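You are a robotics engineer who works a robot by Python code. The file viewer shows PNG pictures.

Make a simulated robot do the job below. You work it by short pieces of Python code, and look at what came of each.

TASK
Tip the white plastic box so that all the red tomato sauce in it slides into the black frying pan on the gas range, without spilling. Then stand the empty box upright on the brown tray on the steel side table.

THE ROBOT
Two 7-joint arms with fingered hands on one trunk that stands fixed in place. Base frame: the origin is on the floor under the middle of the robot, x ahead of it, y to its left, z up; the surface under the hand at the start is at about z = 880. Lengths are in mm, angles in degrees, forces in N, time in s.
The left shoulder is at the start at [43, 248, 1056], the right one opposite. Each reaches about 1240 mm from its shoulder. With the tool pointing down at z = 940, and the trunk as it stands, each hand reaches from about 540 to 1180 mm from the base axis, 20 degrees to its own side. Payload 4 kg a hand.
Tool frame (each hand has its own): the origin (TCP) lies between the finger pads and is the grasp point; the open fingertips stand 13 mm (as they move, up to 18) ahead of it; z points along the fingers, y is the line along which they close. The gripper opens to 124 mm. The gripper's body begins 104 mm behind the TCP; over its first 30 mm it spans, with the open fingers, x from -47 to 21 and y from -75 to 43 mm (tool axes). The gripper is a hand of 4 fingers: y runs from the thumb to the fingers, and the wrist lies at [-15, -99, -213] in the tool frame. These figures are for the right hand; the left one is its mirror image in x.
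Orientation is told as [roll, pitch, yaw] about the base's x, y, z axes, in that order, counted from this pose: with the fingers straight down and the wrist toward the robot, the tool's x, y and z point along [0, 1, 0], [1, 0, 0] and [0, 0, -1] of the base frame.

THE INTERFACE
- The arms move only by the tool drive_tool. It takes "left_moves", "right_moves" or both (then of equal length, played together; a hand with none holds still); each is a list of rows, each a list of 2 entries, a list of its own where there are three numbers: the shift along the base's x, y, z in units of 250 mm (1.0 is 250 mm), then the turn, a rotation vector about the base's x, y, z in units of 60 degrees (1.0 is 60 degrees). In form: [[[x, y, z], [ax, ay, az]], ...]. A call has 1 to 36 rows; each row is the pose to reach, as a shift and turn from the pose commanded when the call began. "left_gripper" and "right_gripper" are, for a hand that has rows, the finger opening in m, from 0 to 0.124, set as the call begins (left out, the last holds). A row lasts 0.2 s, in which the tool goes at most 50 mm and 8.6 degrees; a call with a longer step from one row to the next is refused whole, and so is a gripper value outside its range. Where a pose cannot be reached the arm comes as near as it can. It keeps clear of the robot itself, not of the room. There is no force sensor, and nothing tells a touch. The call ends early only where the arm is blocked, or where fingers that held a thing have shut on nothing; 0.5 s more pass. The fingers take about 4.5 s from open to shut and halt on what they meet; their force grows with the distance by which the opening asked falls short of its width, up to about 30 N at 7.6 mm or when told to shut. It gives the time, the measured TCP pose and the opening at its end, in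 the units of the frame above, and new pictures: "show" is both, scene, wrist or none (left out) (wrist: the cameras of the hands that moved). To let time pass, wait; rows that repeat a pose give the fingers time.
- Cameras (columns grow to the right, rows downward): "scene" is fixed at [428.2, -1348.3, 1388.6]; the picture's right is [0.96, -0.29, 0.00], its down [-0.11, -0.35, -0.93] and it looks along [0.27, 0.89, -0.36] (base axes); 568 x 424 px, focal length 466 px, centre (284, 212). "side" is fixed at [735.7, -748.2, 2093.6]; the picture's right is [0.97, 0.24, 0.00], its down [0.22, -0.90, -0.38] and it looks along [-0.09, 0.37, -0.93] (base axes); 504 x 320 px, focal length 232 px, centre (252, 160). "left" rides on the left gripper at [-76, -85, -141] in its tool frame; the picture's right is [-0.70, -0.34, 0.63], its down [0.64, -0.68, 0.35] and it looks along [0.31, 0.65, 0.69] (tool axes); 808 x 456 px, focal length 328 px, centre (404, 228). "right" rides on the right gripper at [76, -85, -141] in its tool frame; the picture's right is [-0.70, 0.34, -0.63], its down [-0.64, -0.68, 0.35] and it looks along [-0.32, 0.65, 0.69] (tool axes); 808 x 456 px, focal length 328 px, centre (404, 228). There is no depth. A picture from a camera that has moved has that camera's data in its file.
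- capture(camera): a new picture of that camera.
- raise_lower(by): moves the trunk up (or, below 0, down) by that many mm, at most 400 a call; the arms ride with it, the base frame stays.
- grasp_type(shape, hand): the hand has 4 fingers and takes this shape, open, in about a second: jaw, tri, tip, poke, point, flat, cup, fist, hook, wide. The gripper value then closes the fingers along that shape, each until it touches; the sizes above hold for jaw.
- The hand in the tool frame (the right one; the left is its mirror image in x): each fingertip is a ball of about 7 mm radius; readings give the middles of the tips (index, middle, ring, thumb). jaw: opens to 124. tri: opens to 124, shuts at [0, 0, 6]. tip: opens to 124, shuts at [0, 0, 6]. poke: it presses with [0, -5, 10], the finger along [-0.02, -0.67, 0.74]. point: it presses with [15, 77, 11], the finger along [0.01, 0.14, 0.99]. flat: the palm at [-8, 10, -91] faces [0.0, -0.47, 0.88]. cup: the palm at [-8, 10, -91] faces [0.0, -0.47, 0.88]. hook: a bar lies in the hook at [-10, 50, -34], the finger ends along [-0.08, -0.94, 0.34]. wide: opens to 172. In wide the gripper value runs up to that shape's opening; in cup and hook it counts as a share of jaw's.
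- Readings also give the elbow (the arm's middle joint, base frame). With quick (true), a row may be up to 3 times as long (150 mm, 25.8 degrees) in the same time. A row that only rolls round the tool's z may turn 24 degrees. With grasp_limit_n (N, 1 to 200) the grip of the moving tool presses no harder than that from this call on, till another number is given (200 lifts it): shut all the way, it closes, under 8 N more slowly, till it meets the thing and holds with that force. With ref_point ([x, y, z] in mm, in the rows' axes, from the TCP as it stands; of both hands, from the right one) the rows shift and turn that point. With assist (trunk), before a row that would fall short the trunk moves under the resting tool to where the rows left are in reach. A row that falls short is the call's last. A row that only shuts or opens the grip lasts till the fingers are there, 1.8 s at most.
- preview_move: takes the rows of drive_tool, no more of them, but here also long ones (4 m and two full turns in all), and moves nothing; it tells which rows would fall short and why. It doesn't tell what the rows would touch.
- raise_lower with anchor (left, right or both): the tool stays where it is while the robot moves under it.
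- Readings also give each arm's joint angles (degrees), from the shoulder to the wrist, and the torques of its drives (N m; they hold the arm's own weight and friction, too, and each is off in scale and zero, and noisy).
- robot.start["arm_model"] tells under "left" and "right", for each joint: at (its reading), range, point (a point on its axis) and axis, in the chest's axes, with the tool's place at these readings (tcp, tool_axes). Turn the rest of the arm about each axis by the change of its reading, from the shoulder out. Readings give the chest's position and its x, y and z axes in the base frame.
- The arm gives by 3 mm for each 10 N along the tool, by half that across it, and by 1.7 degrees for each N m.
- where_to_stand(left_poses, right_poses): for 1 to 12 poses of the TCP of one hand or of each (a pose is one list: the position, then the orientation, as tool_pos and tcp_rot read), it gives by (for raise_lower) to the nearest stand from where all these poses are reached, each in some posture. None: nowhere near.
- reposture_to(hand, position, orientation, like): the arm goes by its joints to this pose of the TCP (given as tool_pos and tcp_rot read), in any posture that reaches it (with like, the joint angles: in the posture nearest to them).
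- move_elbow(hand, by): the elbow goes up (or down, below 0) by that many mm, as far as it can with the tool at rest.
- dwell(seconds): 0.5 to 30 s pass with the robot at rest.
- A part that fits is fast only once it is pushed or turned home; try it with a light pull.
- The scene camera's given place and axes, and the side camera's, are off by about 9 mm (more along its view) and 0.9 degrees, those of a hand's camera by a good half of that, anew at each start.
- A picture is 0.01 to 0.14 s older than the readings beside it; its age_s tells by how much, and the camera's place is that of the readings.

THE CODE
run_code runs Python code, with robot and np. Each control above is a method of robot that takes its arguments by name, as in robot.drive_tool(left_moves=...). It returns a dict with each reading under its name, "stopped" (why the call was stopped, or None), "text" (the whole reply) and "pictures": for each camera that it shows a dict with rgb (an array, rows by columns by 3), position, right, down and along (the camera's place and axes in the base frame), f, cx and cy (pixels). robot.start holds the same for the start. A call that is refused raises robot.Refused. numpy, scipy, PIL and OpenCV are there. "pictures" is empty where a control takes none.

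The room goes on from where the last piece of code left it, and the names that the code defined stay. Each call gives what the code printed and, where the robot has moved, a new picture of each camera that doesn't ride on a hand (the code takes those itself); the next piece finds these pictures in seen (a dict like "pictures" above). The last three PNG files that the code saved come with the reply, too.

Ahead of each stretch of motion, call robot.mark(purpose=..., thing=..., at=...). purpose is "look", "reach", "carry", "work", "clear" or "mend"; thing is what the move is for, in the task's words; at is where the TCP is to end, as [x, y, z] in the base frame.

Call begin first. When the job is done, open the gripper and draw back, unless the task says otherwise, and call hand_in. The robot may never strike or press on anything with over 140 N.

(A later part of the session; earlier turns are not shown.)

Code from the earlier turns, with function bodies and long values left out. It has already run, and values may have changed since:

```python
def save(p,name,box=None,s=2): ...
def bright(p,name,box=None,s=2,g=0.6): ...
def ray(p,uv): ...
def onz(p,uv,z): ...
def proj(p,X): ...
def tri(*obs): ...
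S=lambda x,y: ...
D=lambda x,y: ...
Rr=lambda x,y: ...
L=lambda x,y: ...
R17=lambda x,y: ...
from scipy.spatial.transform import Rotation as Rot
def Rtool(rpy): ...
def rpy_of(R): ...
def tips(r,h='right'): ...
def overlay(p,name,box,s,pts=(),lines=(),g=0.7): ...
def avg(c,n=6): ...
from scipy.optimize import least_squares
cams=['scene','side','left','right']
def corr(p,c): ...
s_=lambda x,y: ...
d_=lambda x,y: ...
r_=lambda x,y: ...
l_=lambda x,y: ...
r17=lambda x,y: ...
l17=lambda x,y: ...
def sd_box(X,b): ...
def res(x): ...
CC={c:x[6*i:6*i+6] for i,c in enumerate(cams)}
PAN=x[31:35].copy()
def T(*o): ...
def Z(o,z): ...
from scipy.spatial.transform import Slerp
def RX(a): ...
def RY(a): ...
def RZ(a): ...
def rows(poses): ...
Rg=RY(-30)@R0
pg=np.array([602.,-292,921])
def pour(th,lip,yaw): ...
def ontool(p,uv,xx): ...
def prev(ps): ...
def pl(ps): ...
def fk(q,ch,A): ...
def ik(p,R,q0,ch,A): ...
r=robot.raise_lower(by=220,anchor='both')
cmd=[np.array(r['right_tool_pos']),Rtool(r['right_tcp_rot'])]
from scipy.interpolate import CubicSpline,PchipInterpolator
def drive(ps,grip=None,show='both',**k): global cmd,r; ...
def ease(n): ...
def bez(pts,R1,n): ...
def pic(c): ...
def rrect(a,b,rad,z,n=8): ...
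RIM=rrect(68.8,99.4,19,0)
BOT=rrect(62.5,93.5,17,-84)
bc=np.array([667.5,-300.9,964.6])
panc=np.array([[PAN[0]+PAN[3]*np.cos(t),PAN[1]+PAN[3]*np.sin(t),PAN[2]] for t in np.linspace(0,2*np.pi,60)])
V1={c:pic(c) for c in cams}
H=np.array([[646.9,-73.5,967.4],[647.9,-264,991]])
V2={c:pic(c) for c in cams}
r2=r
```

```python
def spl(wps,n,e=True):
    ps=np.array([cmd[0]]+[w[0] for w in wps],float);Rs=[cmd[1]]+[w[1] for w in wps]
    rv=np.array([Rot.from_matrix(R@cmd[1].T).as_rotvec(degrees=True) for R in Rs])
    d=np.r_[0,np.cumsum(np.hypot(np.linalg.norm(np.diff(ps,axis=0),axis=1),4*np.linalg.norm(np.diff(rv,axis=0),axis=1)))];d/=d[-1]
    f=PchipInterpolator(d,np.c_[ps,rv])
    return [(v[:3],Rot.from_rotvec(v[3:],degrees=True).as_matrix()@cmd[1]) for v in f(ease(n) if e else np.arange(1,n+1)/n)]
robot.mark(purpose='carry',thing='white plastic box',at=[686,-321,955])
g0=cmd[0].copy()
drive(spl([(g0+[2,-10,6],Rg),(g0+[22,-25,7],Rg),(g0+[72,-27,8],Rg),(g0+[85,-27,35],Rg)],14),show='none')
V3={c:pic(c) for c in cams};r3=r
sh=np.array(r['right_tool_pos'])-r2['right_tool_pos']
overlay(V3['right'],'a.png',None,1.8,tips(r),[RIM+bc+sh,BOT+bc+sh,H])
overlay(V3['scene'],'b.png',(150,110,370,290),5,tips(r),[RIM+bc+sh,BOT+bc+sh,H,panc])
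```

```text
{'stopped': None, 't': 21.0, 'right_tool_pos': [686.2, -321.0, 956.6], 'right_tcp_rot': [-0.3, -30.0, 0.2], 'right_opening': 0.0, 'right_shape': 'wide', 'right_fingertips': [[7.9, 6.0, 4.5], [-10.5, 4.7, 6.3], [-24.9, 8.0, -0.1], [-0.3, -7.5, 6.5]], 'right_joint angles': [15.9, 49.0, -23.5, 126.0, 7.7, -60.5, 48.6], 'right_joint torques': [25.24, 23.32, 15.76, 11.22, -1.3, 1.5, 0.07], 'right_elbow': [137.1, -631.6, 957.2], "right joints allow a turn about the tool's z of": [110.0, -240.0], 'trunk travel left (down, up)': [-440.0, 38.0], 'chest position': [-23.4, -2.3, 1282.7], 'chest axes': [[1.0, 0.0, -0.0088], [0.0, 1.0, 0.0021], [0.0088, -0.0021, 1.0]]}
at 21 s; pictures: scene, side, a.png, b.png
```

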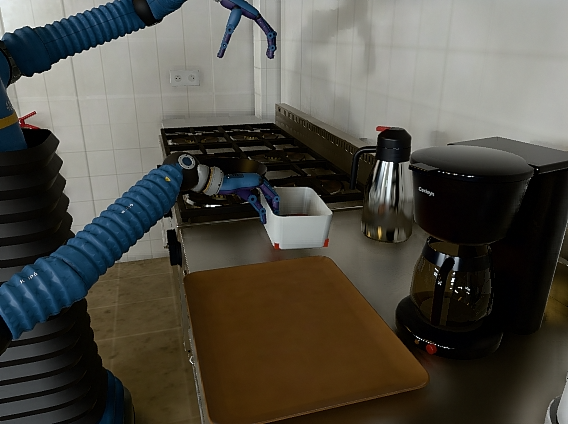

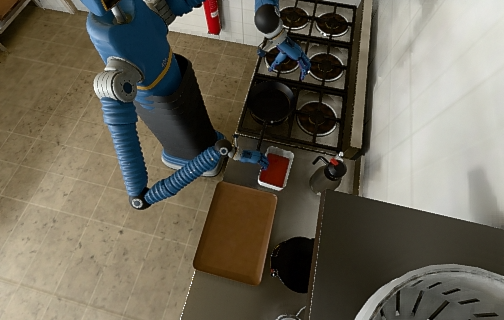

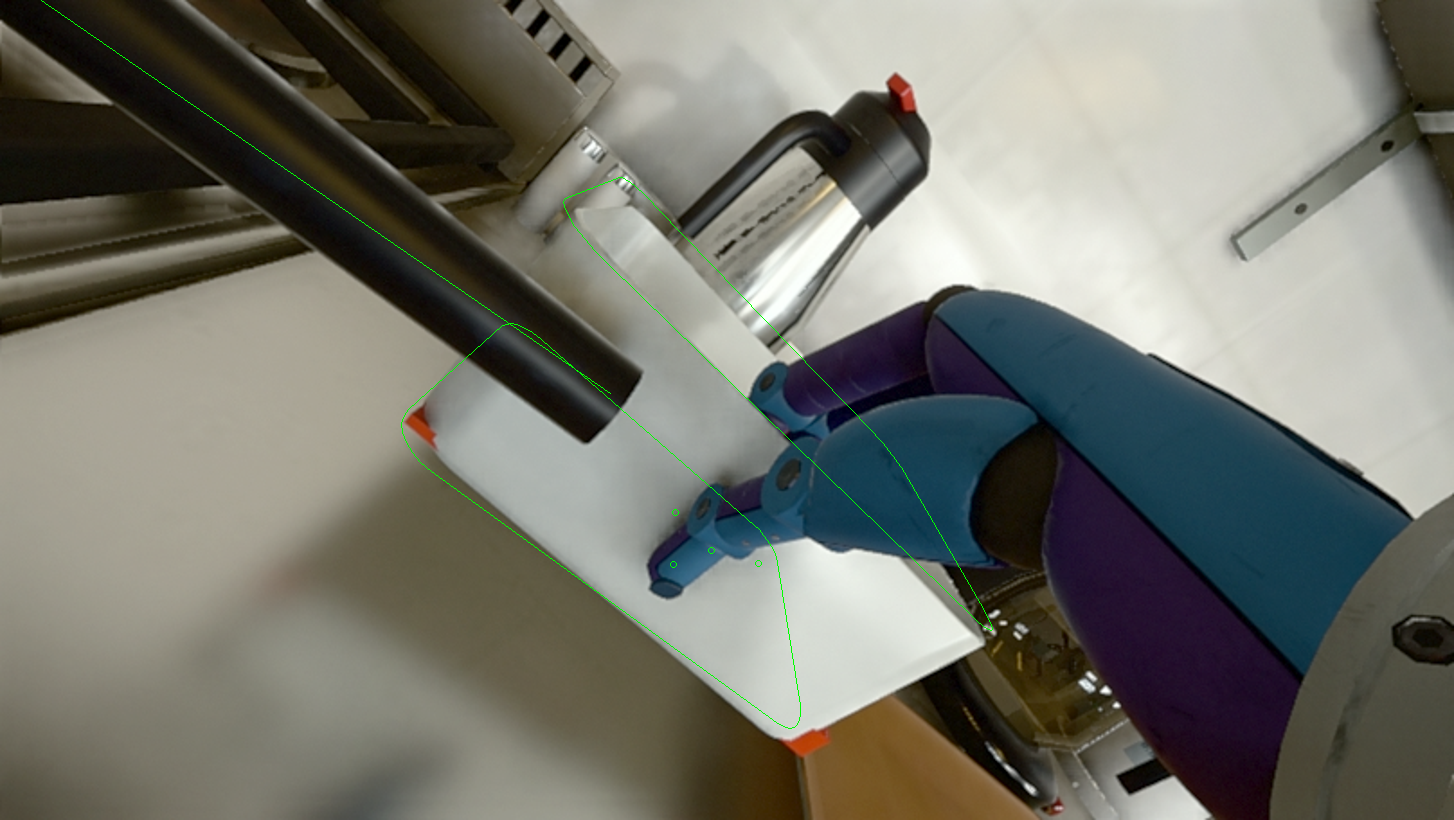

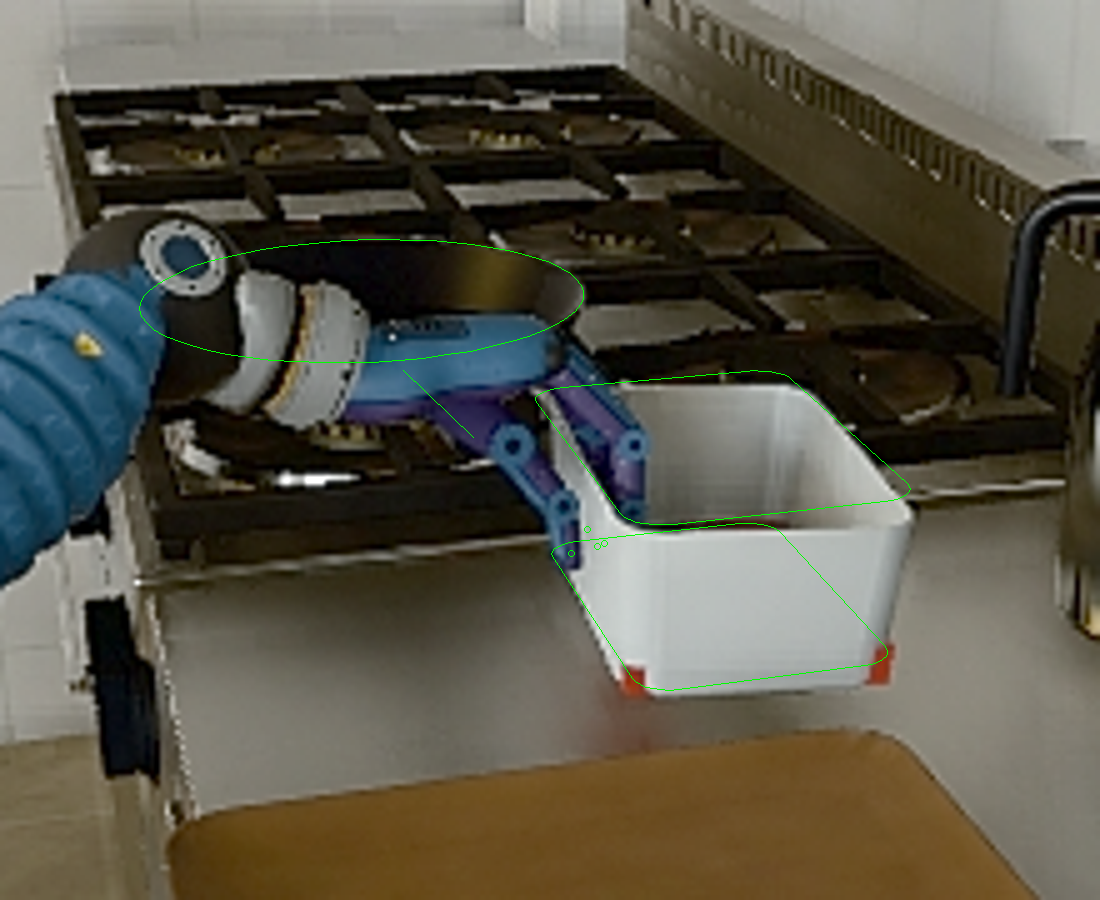

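```python
def tool(r):return np.array(r['right_tool_pos']),Rtool(r['right_tcp_rot'])
p2,R2=tool(r2);BT=[R2.T@(bc-p2),R2.T]
def boxpose(r):
    p,R=tool(r);return p+R@BT[0],R@BT[1]
def segd(u,Ln):
    a,b=Ln[:-1],Ln[1:];t=np.clip(((u-a)*(b-a)).sum(1)/(((b-a)**2).sum(1)+1e-9),0,1)
    return np.linalg.norm(a+t[:,None]*(b-a)-u,axis=1).min()
def fitbox(r,pts,rimpts):
    c0,Q0=boxpose(r)
    def ps(x):return c0+x[:3],Rot.from_rotvec(x[3:],degrees=True).as_matrix()@Q0
    def e(x):
        c,Q=ps(x);o=list(x*.02)
        for (p,uv),X in pts:o+=list(proj(p,c+Q@np.array(X))-uv)
        for p,uv in rimpts:o.append(segd(np.array(uv),proj(p,c+RIM@Q.T)))
        return o
    s=least_squares(e,np.zeros(6));c,Q=ps(s.x);print('fit',s.x,round(s.cost,1),c,Rot.from_matrix(Q).as_euler('xyz',degrees=True))
    p,R=tool(r);return [R.T@(c-p),R.T@Q]
def blines(r):
    c,Q=boxpose(r);return [c+RIM@Q.T,c+BOT@Q.T]
a=lambda x,y:(V3['right'],(x/1.8,y/1.8));b=lambda x,y:(V3['scene'],(150+x/5,110+y/5))
BT=fitbox(r3,[(a(405,422),[-61.3,93.5,-81.8]),(a(803,757),[-61.3,-93.5,-81.8]),(b(630,694),[-61.3,-93.5,-81.8]),(b(889,683),[61.3,-93.5,-81.8])],
 [a(574,214),a(630,206),a(700,272),a(680,327),a(930,588),a(985,643),b(700,384),b(790,386),b(860,450),b(914,515),b(780,530),b(660,530)])
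LIP=np.array([0,99.4,0])
def pour(th,lip,yaw):
    Q=RZ(yaw)@RX(-th);R=Q@BT[1].T;c=np.array(lip)-Q@LIP;return (c-R@BT[0],R)
def clear(ps):
    out=[]
    for p,R in ps:
        c=p+R@BT[0];Q=R@BT[1]
        def dense(Lx):return np.concatenate([np.linspace(Lx[i],Lx[i+1],12) for i in range(len(Lx)-1)])
        X=np.concatenate([dense(RIM*t+BOT*(1-t)) for t in np.linspace(0,1,6)]+[dense(BOT*[t,1,1]) for t in np.linspace(0,1,8)])@Q.T+c
        Hh=np.r_[np.linspace([647,-73,968],[647,-140,986],20),np.linspace([647,-140,986],[648,-264,990],30)]
        dh=np.linalg.norm(X[:,None]-Hh,axis=2).min()-10;dp=np.linalg.norm(X[:,None]-panc,axis=2).min()
        cam=p+R@[76,-85,-141];w=p+R@[-15,-99,-213]
        print(p,'lip',c+Q@LIP,'low %.0f handle %.0f rim %.0f'%(X[:,2].min(),dh,dp),'cam',cam,'wrist',w)
YW=20
path=spl([(cmd[0]+[4,3,85],Rg),pour(0,[725,-130,1110],5),pour(8,[660,25,1100],YW-3),pour(30,[650,57,1062],YW)],26)
clear(path[::2]+path[-1:]);print(prev(path))
clear([pour(45,[648,60,1036],YW),pour(55,[648,60,1020],YW),pour(70,[648,60,1002],YW),pour(90,[648,60,992],YW),pour(115,[648,60,992],YW),pour(130,[648,60,1000],YW)])
```

```text
fit [ 5.3 -6.8 -5.7  0.8  2.6 -4.7] 8.1 [ 758.1 -334.4  995.3] [ 0.5  2.3 -4.8]
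[ 687.3 -322.5  957. ] lip [ 767.5 -237.1  996.9] low 908 handle 39 rim 167 cam [ 543.2 -246.5 1036.6] wrist [ 495.  -337.5 1092. ]
[ 688.9 -322.4  975.7] lip [ 769.1 -237.  1015.6] low 927 handle 41 rim 168 cam [ 544.8 -246.4 1055.3] wrist [ 496.7 -337.4 1110.6]
[ 690.5 -321.7 1006.7] lip [ 770.8 -236.3 1046.6] low 958 handle 44 rim 170 cam [ 546.4 -245.7 1086.3] wrist [ 498.3 -336.7 1141.7]
[ 691.  -319.9 1036.5] lip [ 771.3 -234.5 1076.4] low 988 handle 45 rim 171 cam [ 546.9 -243.9 1116.1] wrist [ 498.8 -334.9 1171.5]
[ 685.3 -300.6 1054. ] lip [ 762.1 -212.3 1094.5] low 1007 handle 42 rim 153 cam [ 537.8 -229.5 1132.1] wrist [ 492.4 -322.1 1187.1]
[ 669.1 -250.2 1066.1] lip [ 736.  -154.7 1107.8] low 1023 handle 35 rim 105 cam [ 513.6 -193.4 1140.1] wrist [ 476.  -289.6 1194.8]
[ 653.7 -201.4 1069.3] lip [ 712.  -100.2 1110.3] low 1026 handle 31 rim 66 cam [ 493.2 -156.6 1140.9] wrist [ 463.  -254.9 1196.5]
[ 636.8 -148.9 1070.6] lip [ 686.8  -42.1 1108.4] low 1025 handle 32 rim 51 cam [ 472.8 -114.2 1139.7] wrist [ 449.8 -212.6 1198.5]
[ 624.  -105.8 1071.3] lip [ 666.9    5.8 1103.8] low 1021 handle 37 rim 52 cam [ 457.4  -77.9 1137.1] wrist [ 439.8 -174.2 1200.8]
[ 619.8  -83.  1071.7] lip [ 657.9   32.  1097.2] low 1015 handle 43 rim 52 cam [ 450.9  -56.9 1132.5] wrist [ 435.6 -149.3 1202.4]
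[ 618.4  -70.2 1072. ] lip [ 653.1   48.  1084. ] low 1006 handle 51 rim 53 cam [ 446.5  -40.8 1121.9] wrist [ 430.  -123.9 1202.4]
[ 617.8  -64.  1072.1] lip [ 650.7   55.4 1070.8] low 997 handle 50 rim 51 cam [ 443.6  -31.4 1110.6] wrist [ 424.4 -104.1 1200.1]
[ 617.7  -62.2 1072.1] lip [ 650.    56.9 1063. ] low 993 handle 49 rim 49 cam [ 442.4  -28.1 1103.7] wrist [ 421.2  -94.3 1197.7]
[ 617.7  -62.1 1072.1] lip [ 650.   57. 1062.] low 992 handle 48 rim 48 cam [ 442.3  -27.8 1102.8] wrist [ 420.8  -93.1 1197.3]
every row is in reach
[ 613.6  -53.4 1071.9] lip [ 648.   60. 1036.] low 981 handle 42 rim 41 cam [ 436.6  -14.6 1077.6] wrist [ 406.1  -55.2 1182.9]
[ 611.   -46.2 1071.8] lip [ 648.   60. 1020.] low 977 handle 38 rim 36 cam [ 434.1   -7.8 1060.6] wrist [ 397.2  -30.9 1169.1]
[ 605.4  -30.8 1074.6] lip [ 648.   60. 1002.] low 979 handle 35 rim 34 cam [ 430.6    1.7 1038.8] wrist [ 384.     5.4 1145.9]
[ 595.4   -3.5 1084.4] lip [648.  60. 992.] low 992 handle 40 rim 44 cam [ 426.7   12.4 1019.9] wrist [ 368.    49.4 1113.9]
[ 580.7   36.9 1093.3] lip [648.  60. 992.] low 992 handle 73 rim 75 cam [ 423.7   20.8 1004.2] wrist [ 353.1   90.3 1066.2]
[ 571.8   61.5 1097.6] lip [ 648.   60. 1000.] low 1000 handle 100 rim 78 cam [ 423.1   22.5 1001.4] wrist [ 348.1  104.2 1038.2]
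at 21 s; pictures: scene, side
```

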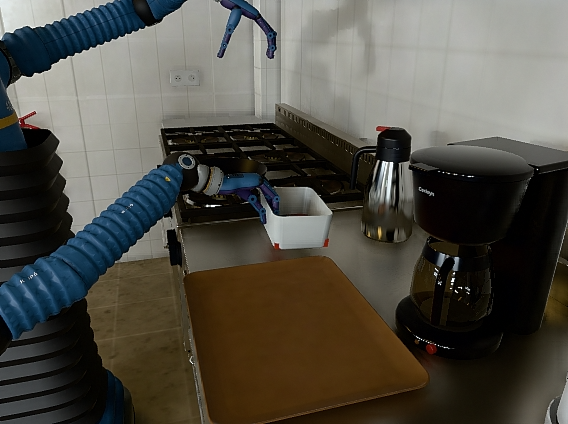

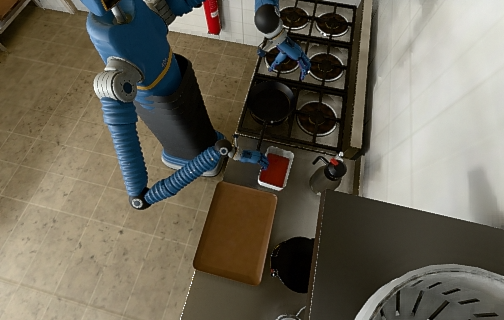

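```python
robot.mark(purpose='carry',thing='white plastic box',at=[618,-62,1072])
drive(path,show='none')
def look(lines=True):
    global V
    V={c:pic(c) for c in cams};Ls=blines(r) if lines else []
    overlay(V['right'],'a.png',None,1.8,[],Ls)
    overlay(V['scene'],'b.png',(120,60,320,220),6,[],Ls)
    overlay(V['left'],'c.png',(440,170,808,456),3,[],Ls)
look()
```

```text
{'stopped': None, 't': 26.5, 'right_tool_pos': [617.3, -59.4, 1075.2], 'right_tcp_rot': [-34.6, -25.0, 41.8], 'right_opening': 0.0, 'right_shape': 'wide', 'right_fingertips': [[7.8, 4.0, 4.7], [-12.2, 5.4, 5.2], [-26.3, 7.5, 0.0], [-2.5, -8.9, 6.0]], 'right_joint angles': [44.0, 32.9, -53.3, 136.5, 2.6, -85.1, 21.8], 'right_joint torques': [34.02, 5.26, 14.62, 7.85, -1.6, 1.25, 0.09], 'right_elbow': [338.9, -505.6, 973.6], "right joints allow a turn about the tool's z of": [110.0, -270.0], 'trunk travel left (down, up)': [-440.0, 38.0], 'chest position': [-23.4, -1.0, 1282.0], 'chest axes': [[1.0, 0.0, -0.0092], [0.0, 1.0, 0.0006], [0.0092, -0.0006, 1.0]]}
at 27 s; pictures: scene, side, a.png, b.png, c.png
```

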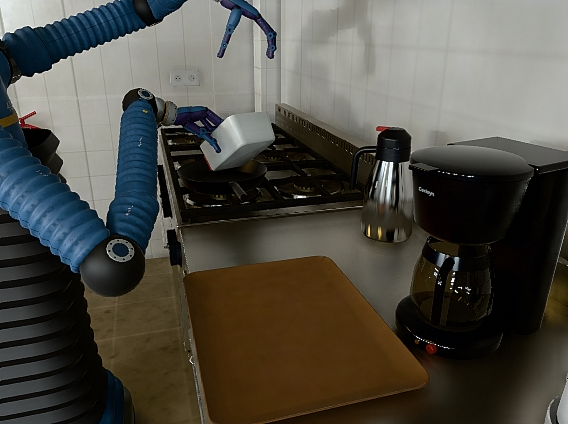

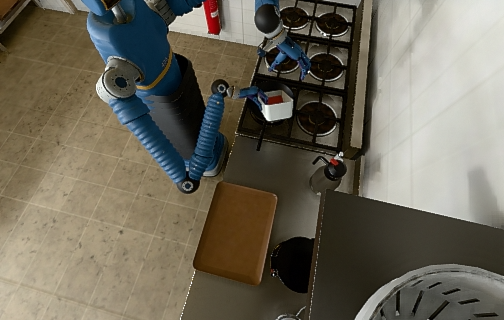

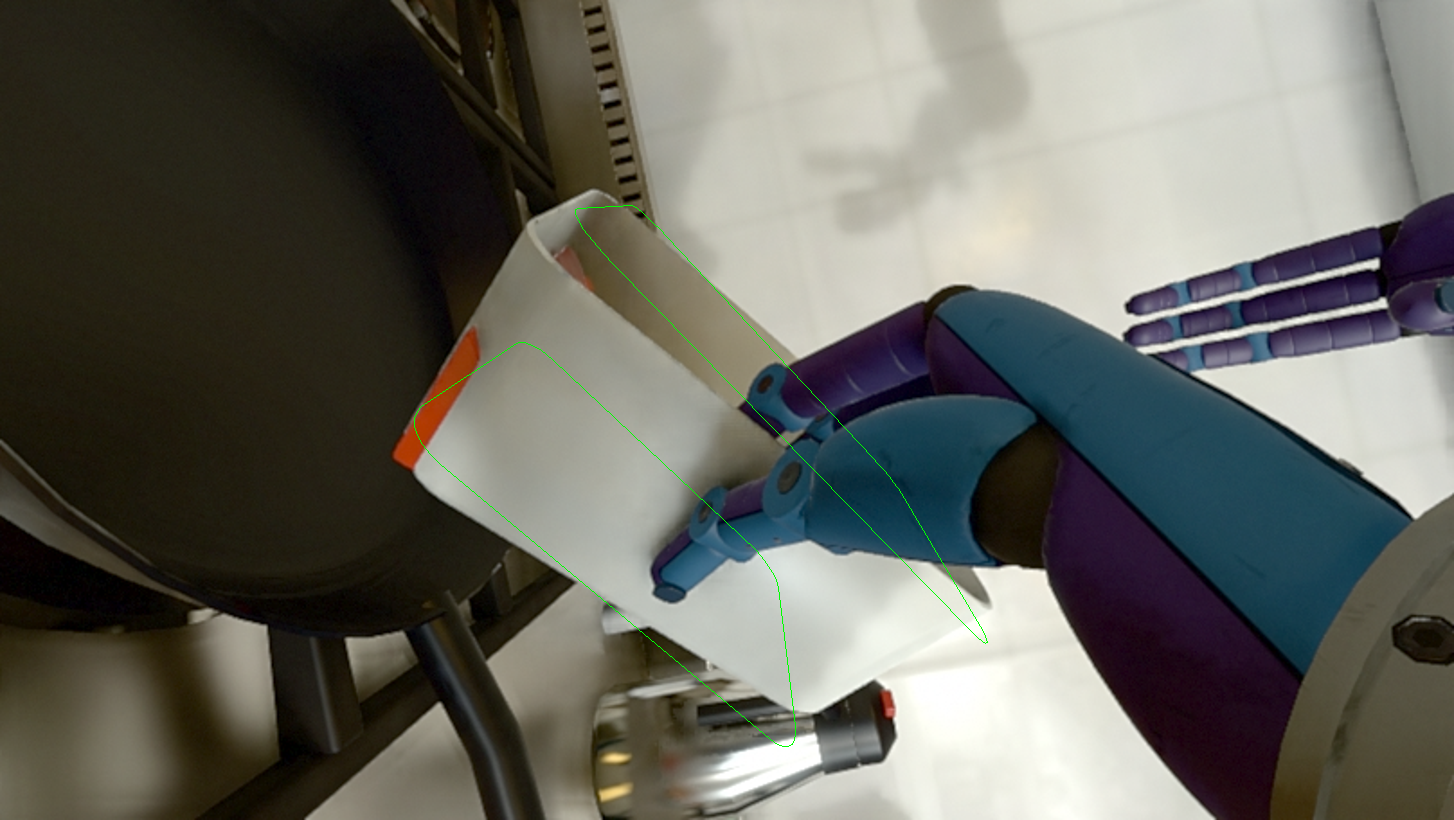

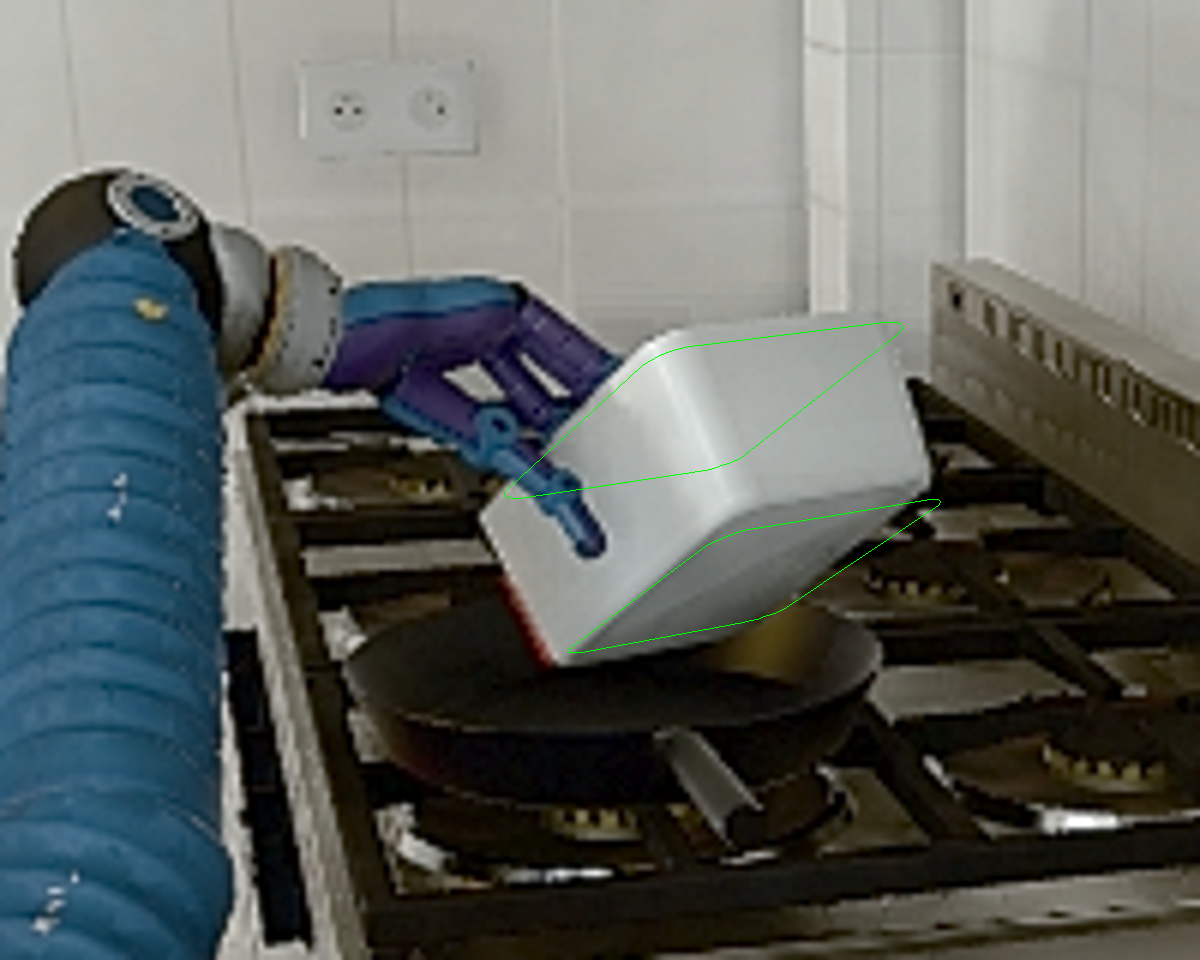

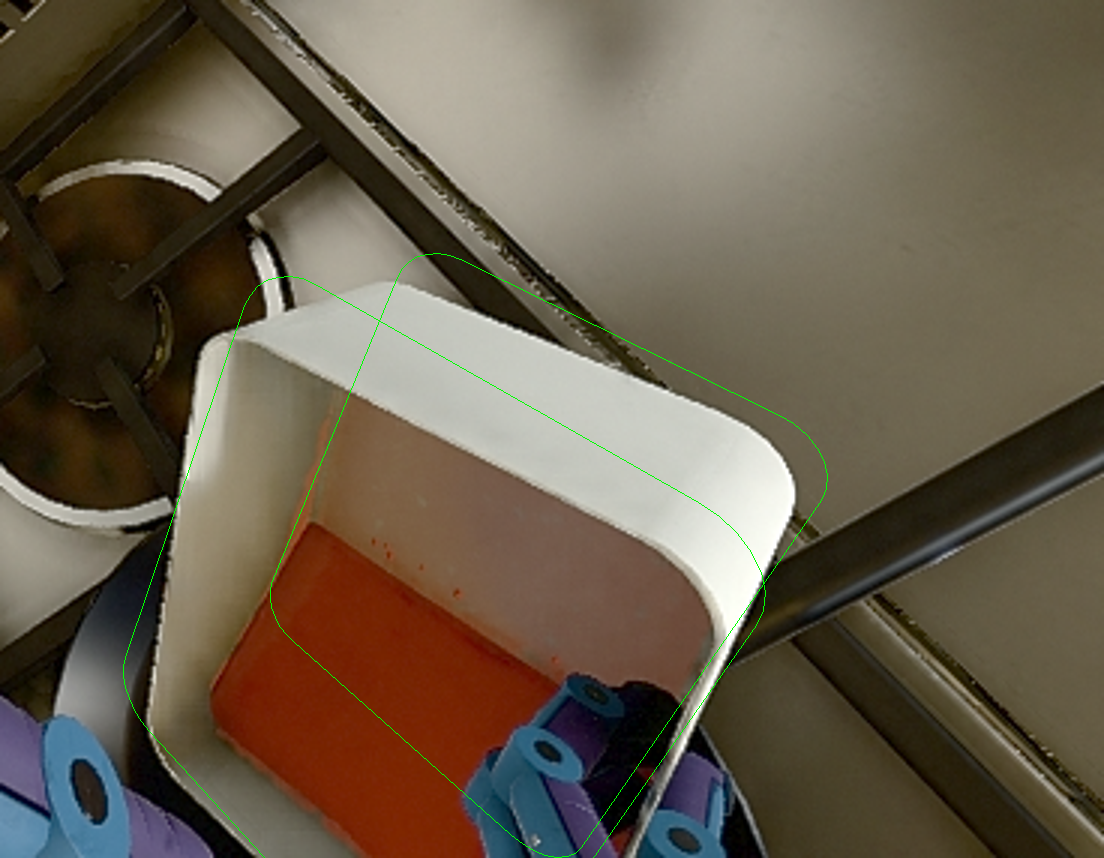

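```python
a=lambda x,y:(V['right'],(x/1.8,y/1.8));b=lambda x,y:(V['scene'],(120+x/6,60+y/6));c_=lambda x,y:(V['left'],(440+x/3,170+y/3))
BT0=BT
BT=fitbox(r,[(a(393,458),[-61.3,93.5,-81.8])],
 [a(528,225),a(595,190),a(700,277),a(780,346),a(650,342),a(730,402),a(991,604),
  c_(148,720),c_(175,520),c_(200,355),c_(230,332),c_(400,412),c_(640,534),c_(722,625),c_(665,790),c_(220,835)])
path=spl([pour(55,[648,62,1018],YW),pour(70,[648,62,1001],YW),pour(90,[648,62,991],YW),pour(100,[648,62,990],YW)],30)
clear(path[::3]+path[-1:]);print(prev(path))
look()
```

```text
fit [-8.8  7.9 -1.1 -6.3 -1.8  5.2] 43.6 [ 670.2  -13.3 1113.7] [-36.7   0.6  25.1]
[ 617.7  -61.9 1072. ] lip [ 636.2   56.1 1051. ] low 987 handle 46 rim 42 cam [ 442.3  -27.2 1102.3] wrist [ 420.6  -92.2 1197. ]
[ 617.5  -59.  1070.8] lip [ 639.    57.5 1045. ] low 983 handle 44 rim 41 cam [ 442.3  -19.4 1095.6] wrist [ 417.2  -79.7 1192.6]
[ 616.9  -53.3 1069.1] lip [ 643.7   59.7 1034.2] low 979 handle 41 rim 39 cam [ 442.4   -5.7 1082.8] wrist [ 411.2  -56.2 1183.6]
[ 615.4  -45.5 1068.2] lip [ 647.6   61.6 1021.3] low 975 handle 39 rim 38 cam [ 442.1    7.7 1066.3] wrist [ 404.1  -29.1 1170.6]
[ 612.8  -36.5 1069.4] lip [ 648.2   62.4 1008.9] low 975 handle 37 rim 36 cam [ 440.1   15.4 1049.8] wrist [ 396.2   -5.5 1156.1]
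[ 608.8  -26.2 1072.8] lip [648.   62.  999.5] low 979 handle 36 rim 36 cam [ 437.7   21.  1035.4] wrist [ 387.7   17.1 1141. ]
[ 604.4  -14.3 1077.4] lip [648.   62.1 993.9] low 987 handle 37 rim 39 cam [ 435.9   26.1 1024. ] wrist [ 380.1   37.9 1126. ]
[ 600.2   -2.7 1081.9] lip [648.   62.  991.2] low 991 handle 41 rim 44 cam [ 434.6   29.7 1015.6] wrist [ 374.    54.8 1112.3]
[ 596.7    6.8 1085.2] lip [648.   61.9 990.1] low 990 handle 46 rim 50 cam [ 433.8   31.9 1009.6] wrist [ 369.6   66.7 1100.9]
[ 594.5   12.9 1087.1] lip [648.  62. 990.] low 990 handle 51 rim 54 cam [ 433.4   33.1 1006.5] wrist [ 367.2   73.4 1093.9]
[ 594.1   14.2 1087.5] lip [648.  62. 990.] low 990 handle 52 rim 55 cam [ 433.3   33.3 1005.8] wrist [ 366.7   74.8 1092.5]
every row is in reach
at 27 s; pictures: scene, side, a.png, b.png, c.png
```

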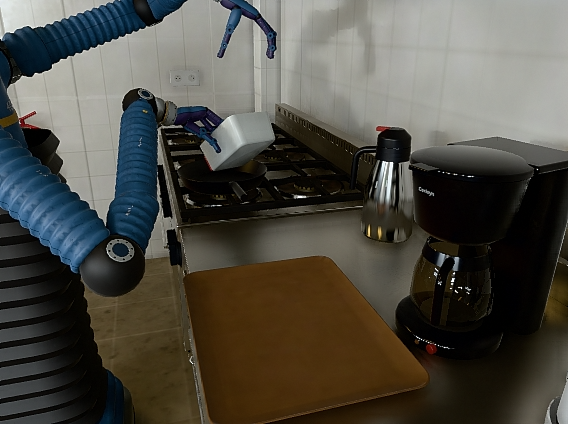

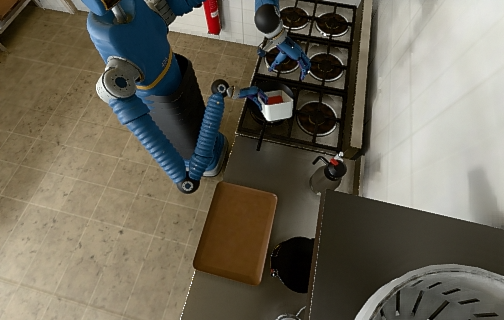

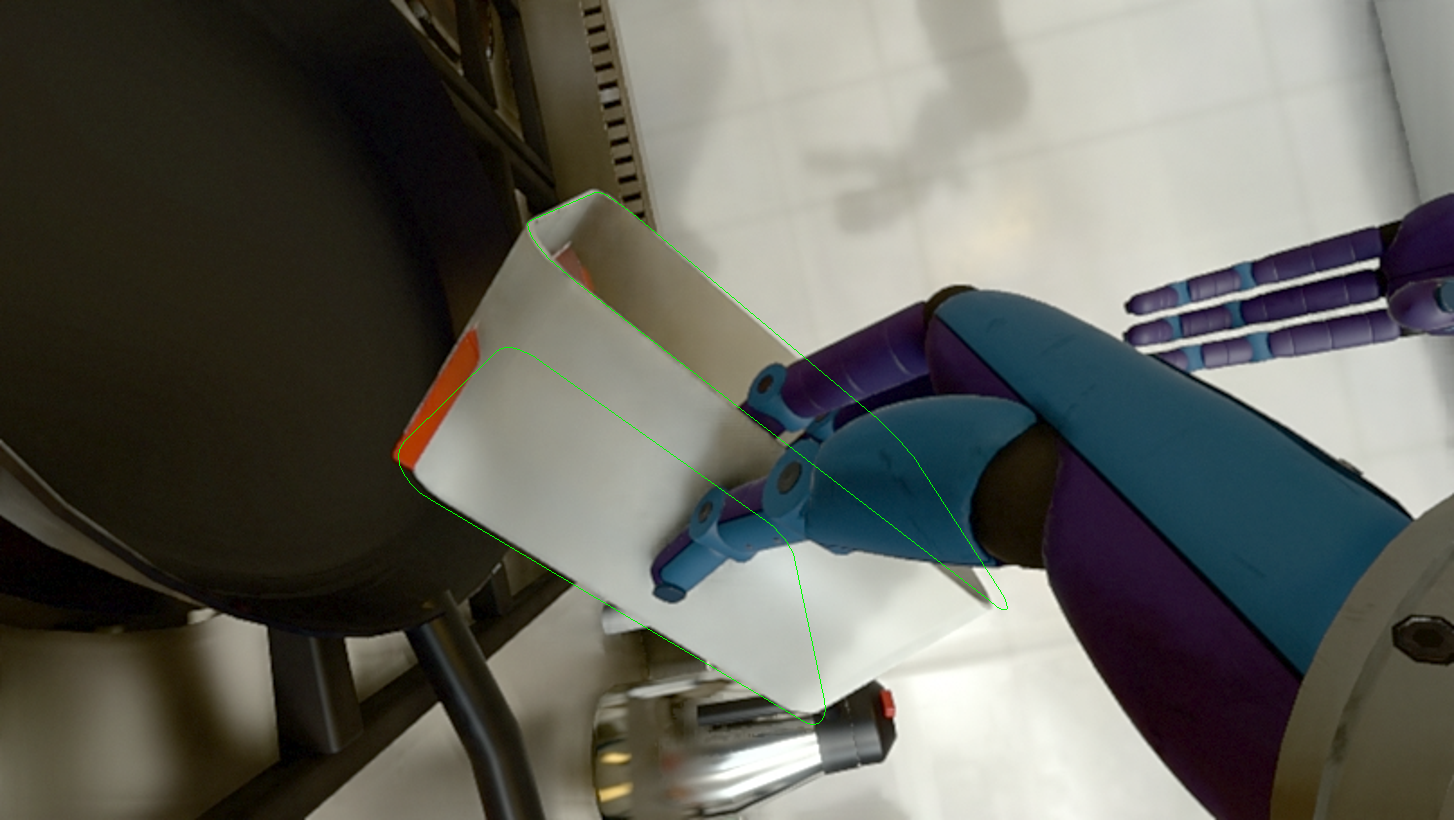

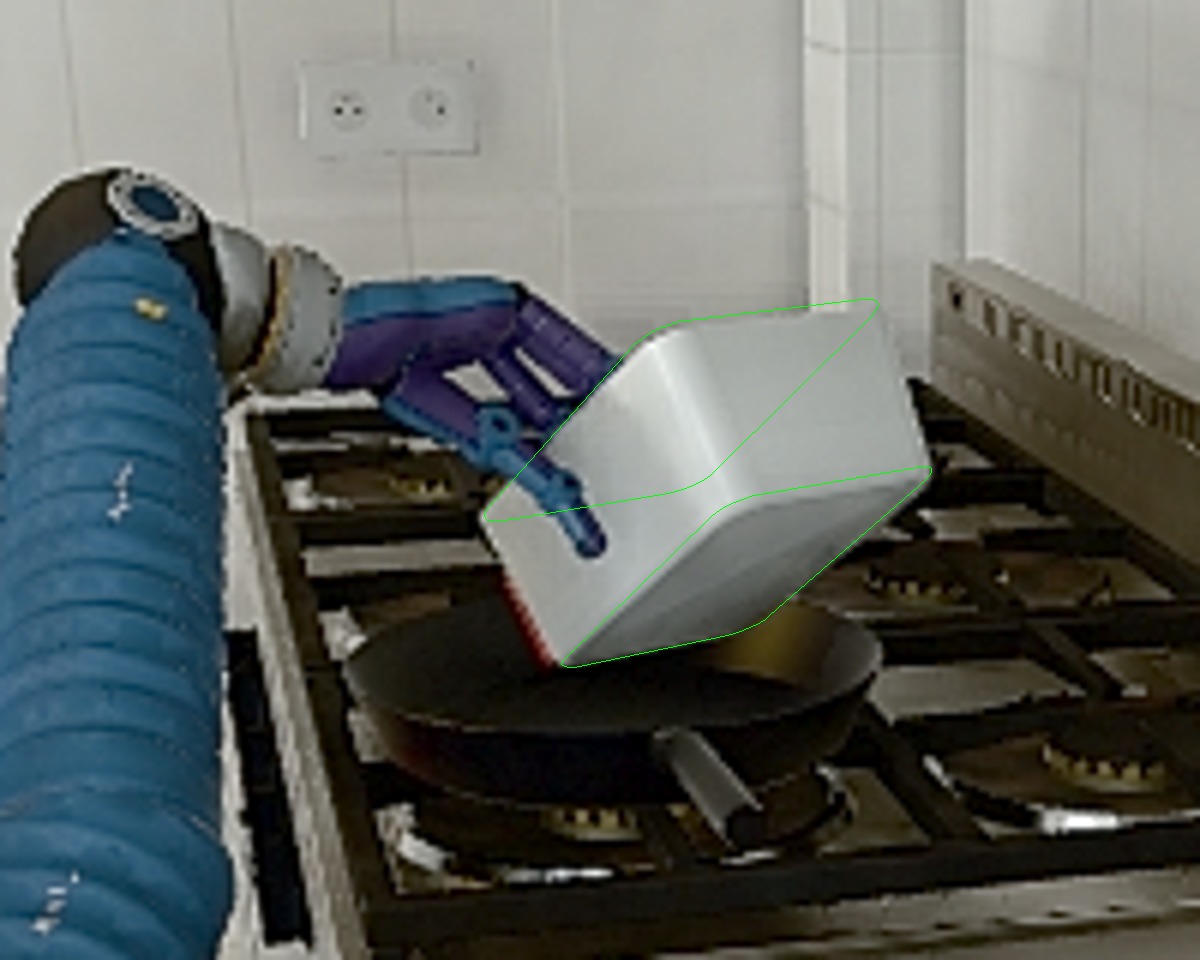

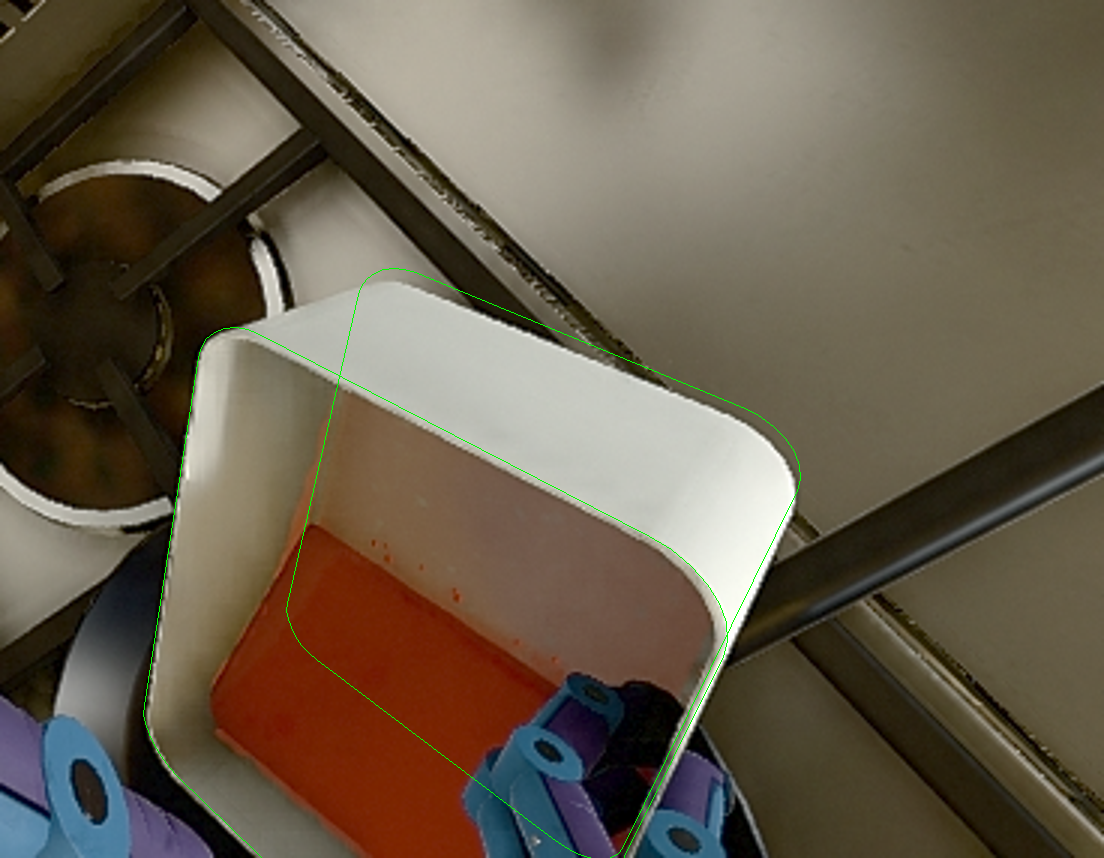

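```python
path=spl([pour(55,[648,60,1018],YW),pour(70,[648,60,1001],YW),pour(90,[648,60,991],YW),pour(106,[648,60,990],YW)],36)
robot.mark(purpose='work',thing='red tomato sauce',at=[float(v) for v in path[-1][0].round()])
drive(path,show='none')
look()
```

```text
{'stopped': None, 't': 35.4, 'right_tool_pos': [588.6, 23.1, 1092.8], 'right_tcp_rot': [-98.9, 5.3, 49.9], 'right_opening': 0.0, 'right_shape': 'wide', 'right_fingertips': [[5.8, 7.1, 5.5], [-9.4, 4.8, 4.7], [-25.3, 6.5, -2.3], [-0.7, -7.0, 7.0]], 'right_joint angles': [55.4, 19.3, -85.5, 126.4, -38.8, -103.2, -23.6], 'right_joint torques': [34.54, -1.77, 14.68, 9.25, -1.45, 0.51, -0.07], 'right_elbow': [425.3, -386.6, 1000.2], "right joints allow a turn about the tool's z of": [160.0, -70.0], 'trunk travel left (down, up)': [-440.0, 38.0], 'chest position': [-23.0, 0.2, 1284.2], 'chest axes': [[1.0, 0.0, -0.0091], [0.0, 1.0, -0.0005], [0.0091, 0.0005, 1.0]]}
at 36 s; pictures: scene, side, a.png, b.png, c.png
```

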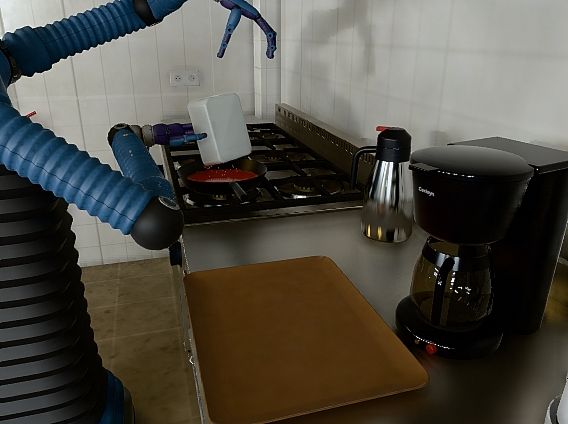

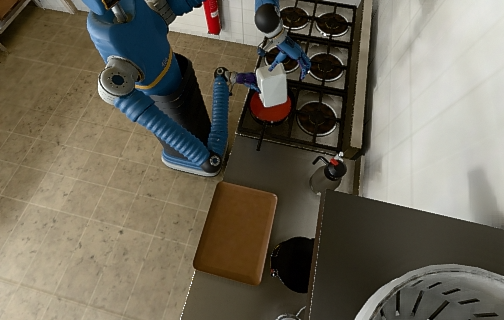

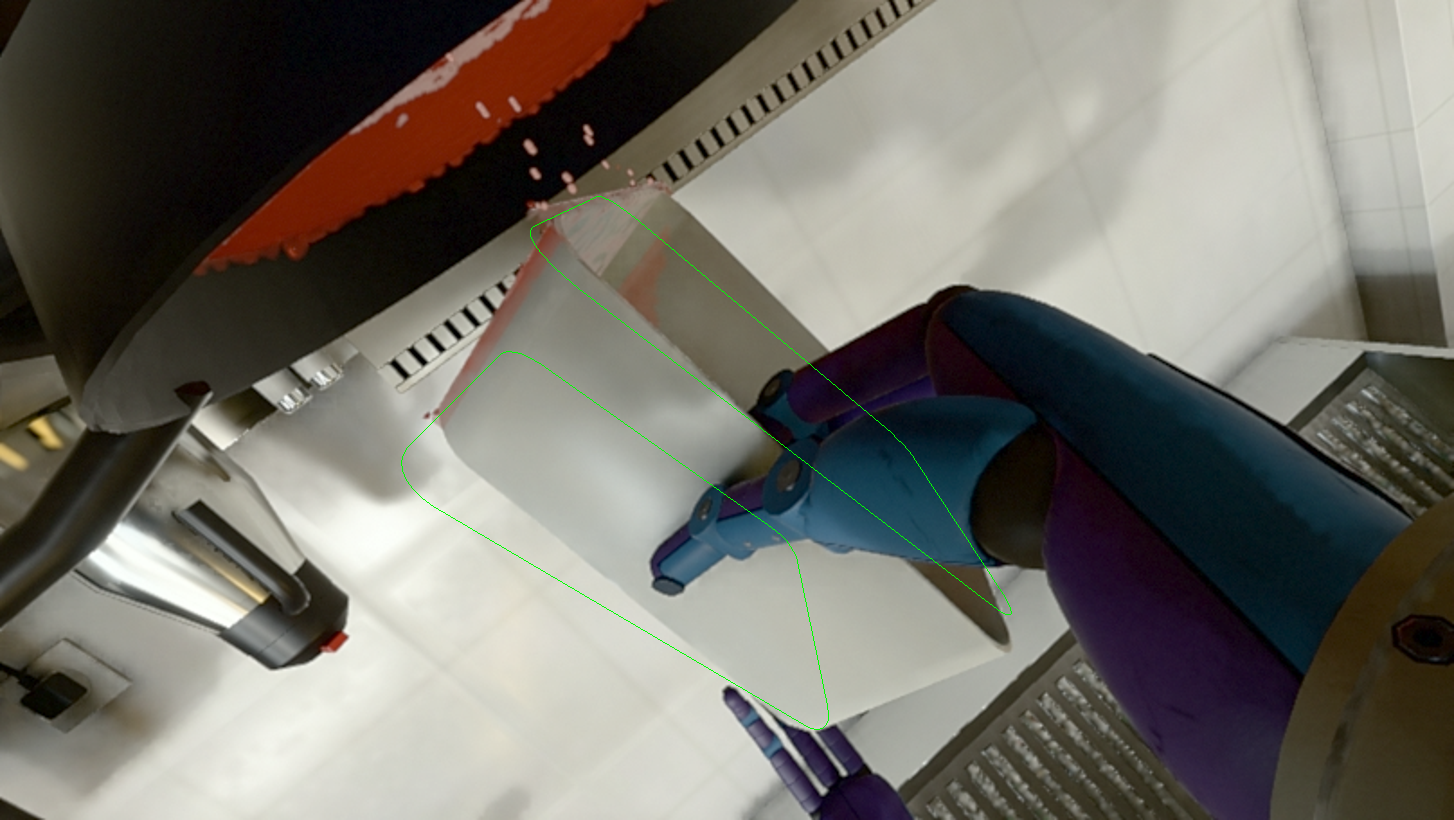

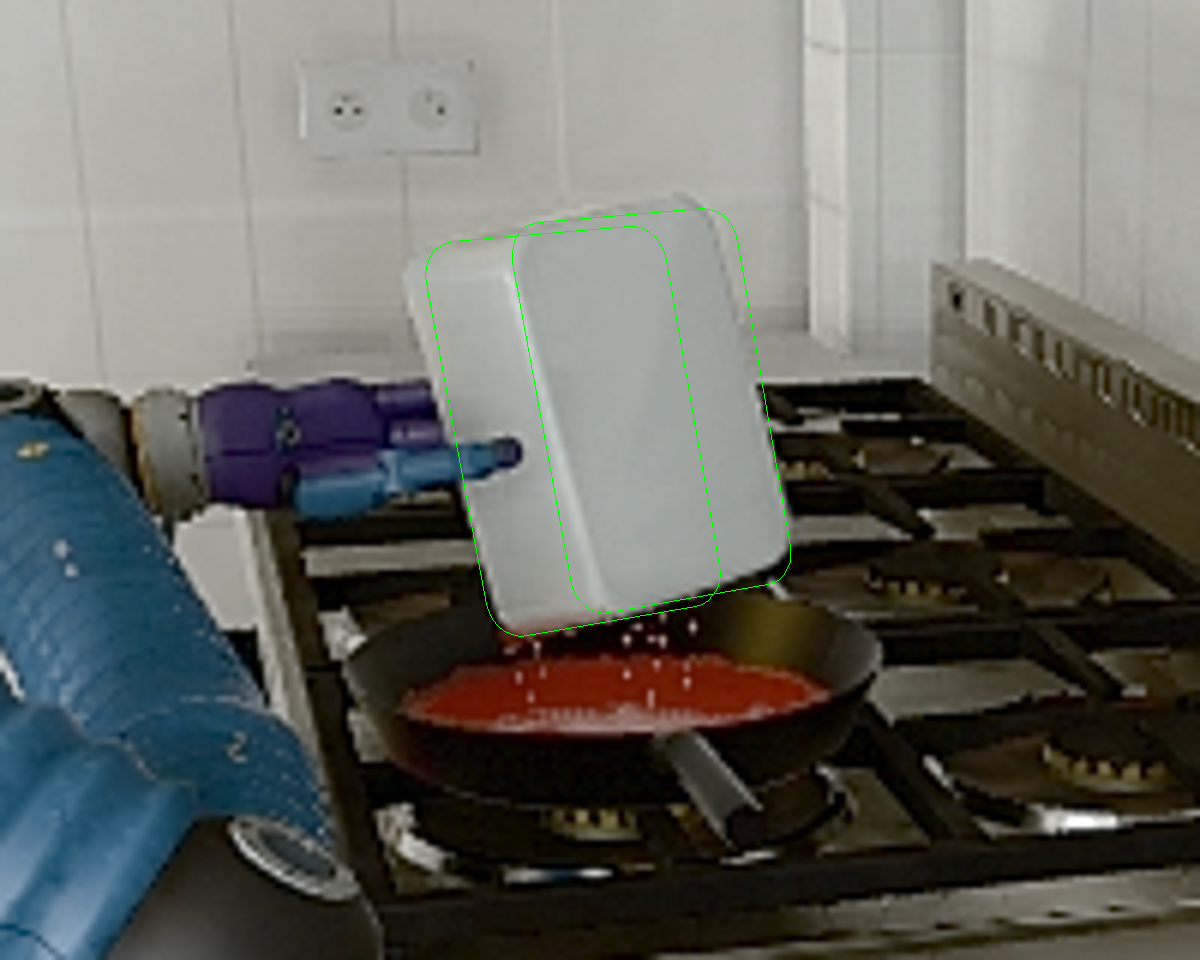

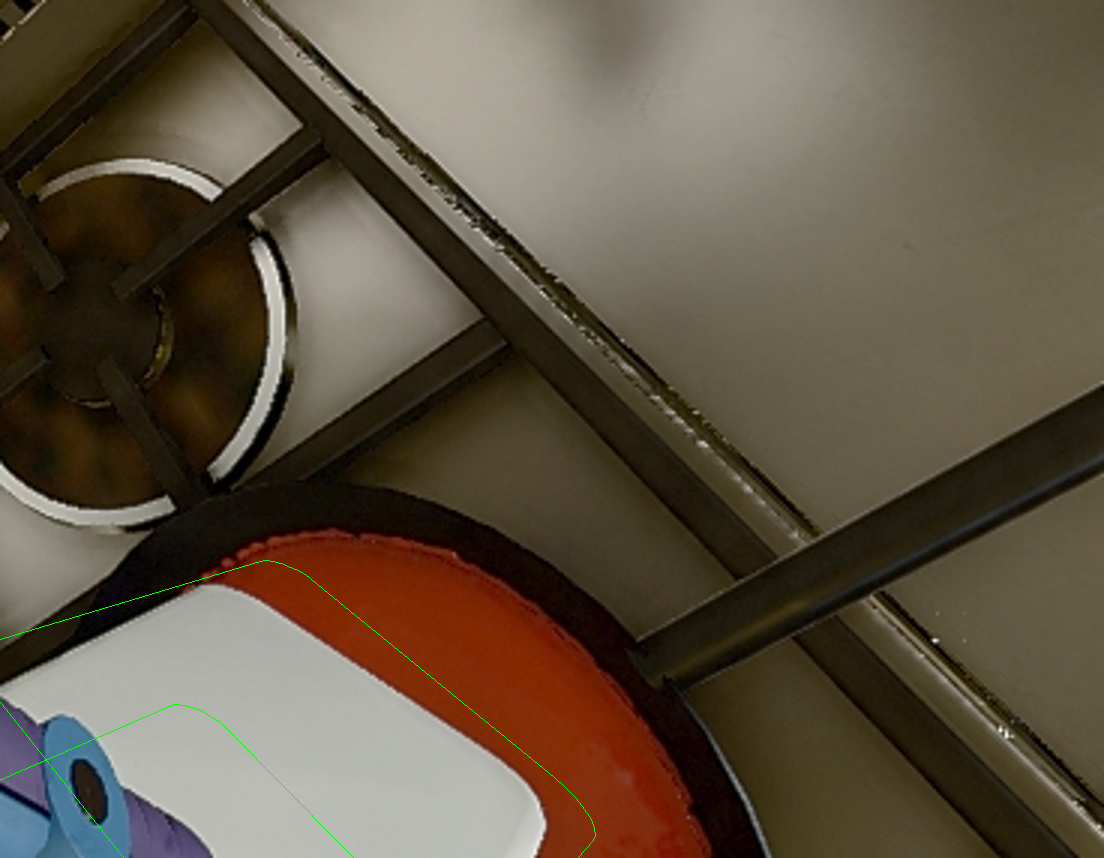

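```python
robot.mark(purpose='work',thing='red tomato sauce',at=[float(v) for v in cmd[0].round()])
r=robot.dwell(seconds=7)
print(r['t'],r['right_tool_pos'],r['right_tcp_rot'],r['right_fingertips'])
look(False)
```

```text
43.0 [588.9, 22.8, 1092.5] [-98.9, 5.3, 49.9] [[7.9, 6.3, 5.3], [-7.8, 5.0, 5.2], [-25.9, 8.0, -0.2], [-0.4, -8.3, 6.3]]
at 44 s; pictures: scene, side, a.png, b.png, c.png
```

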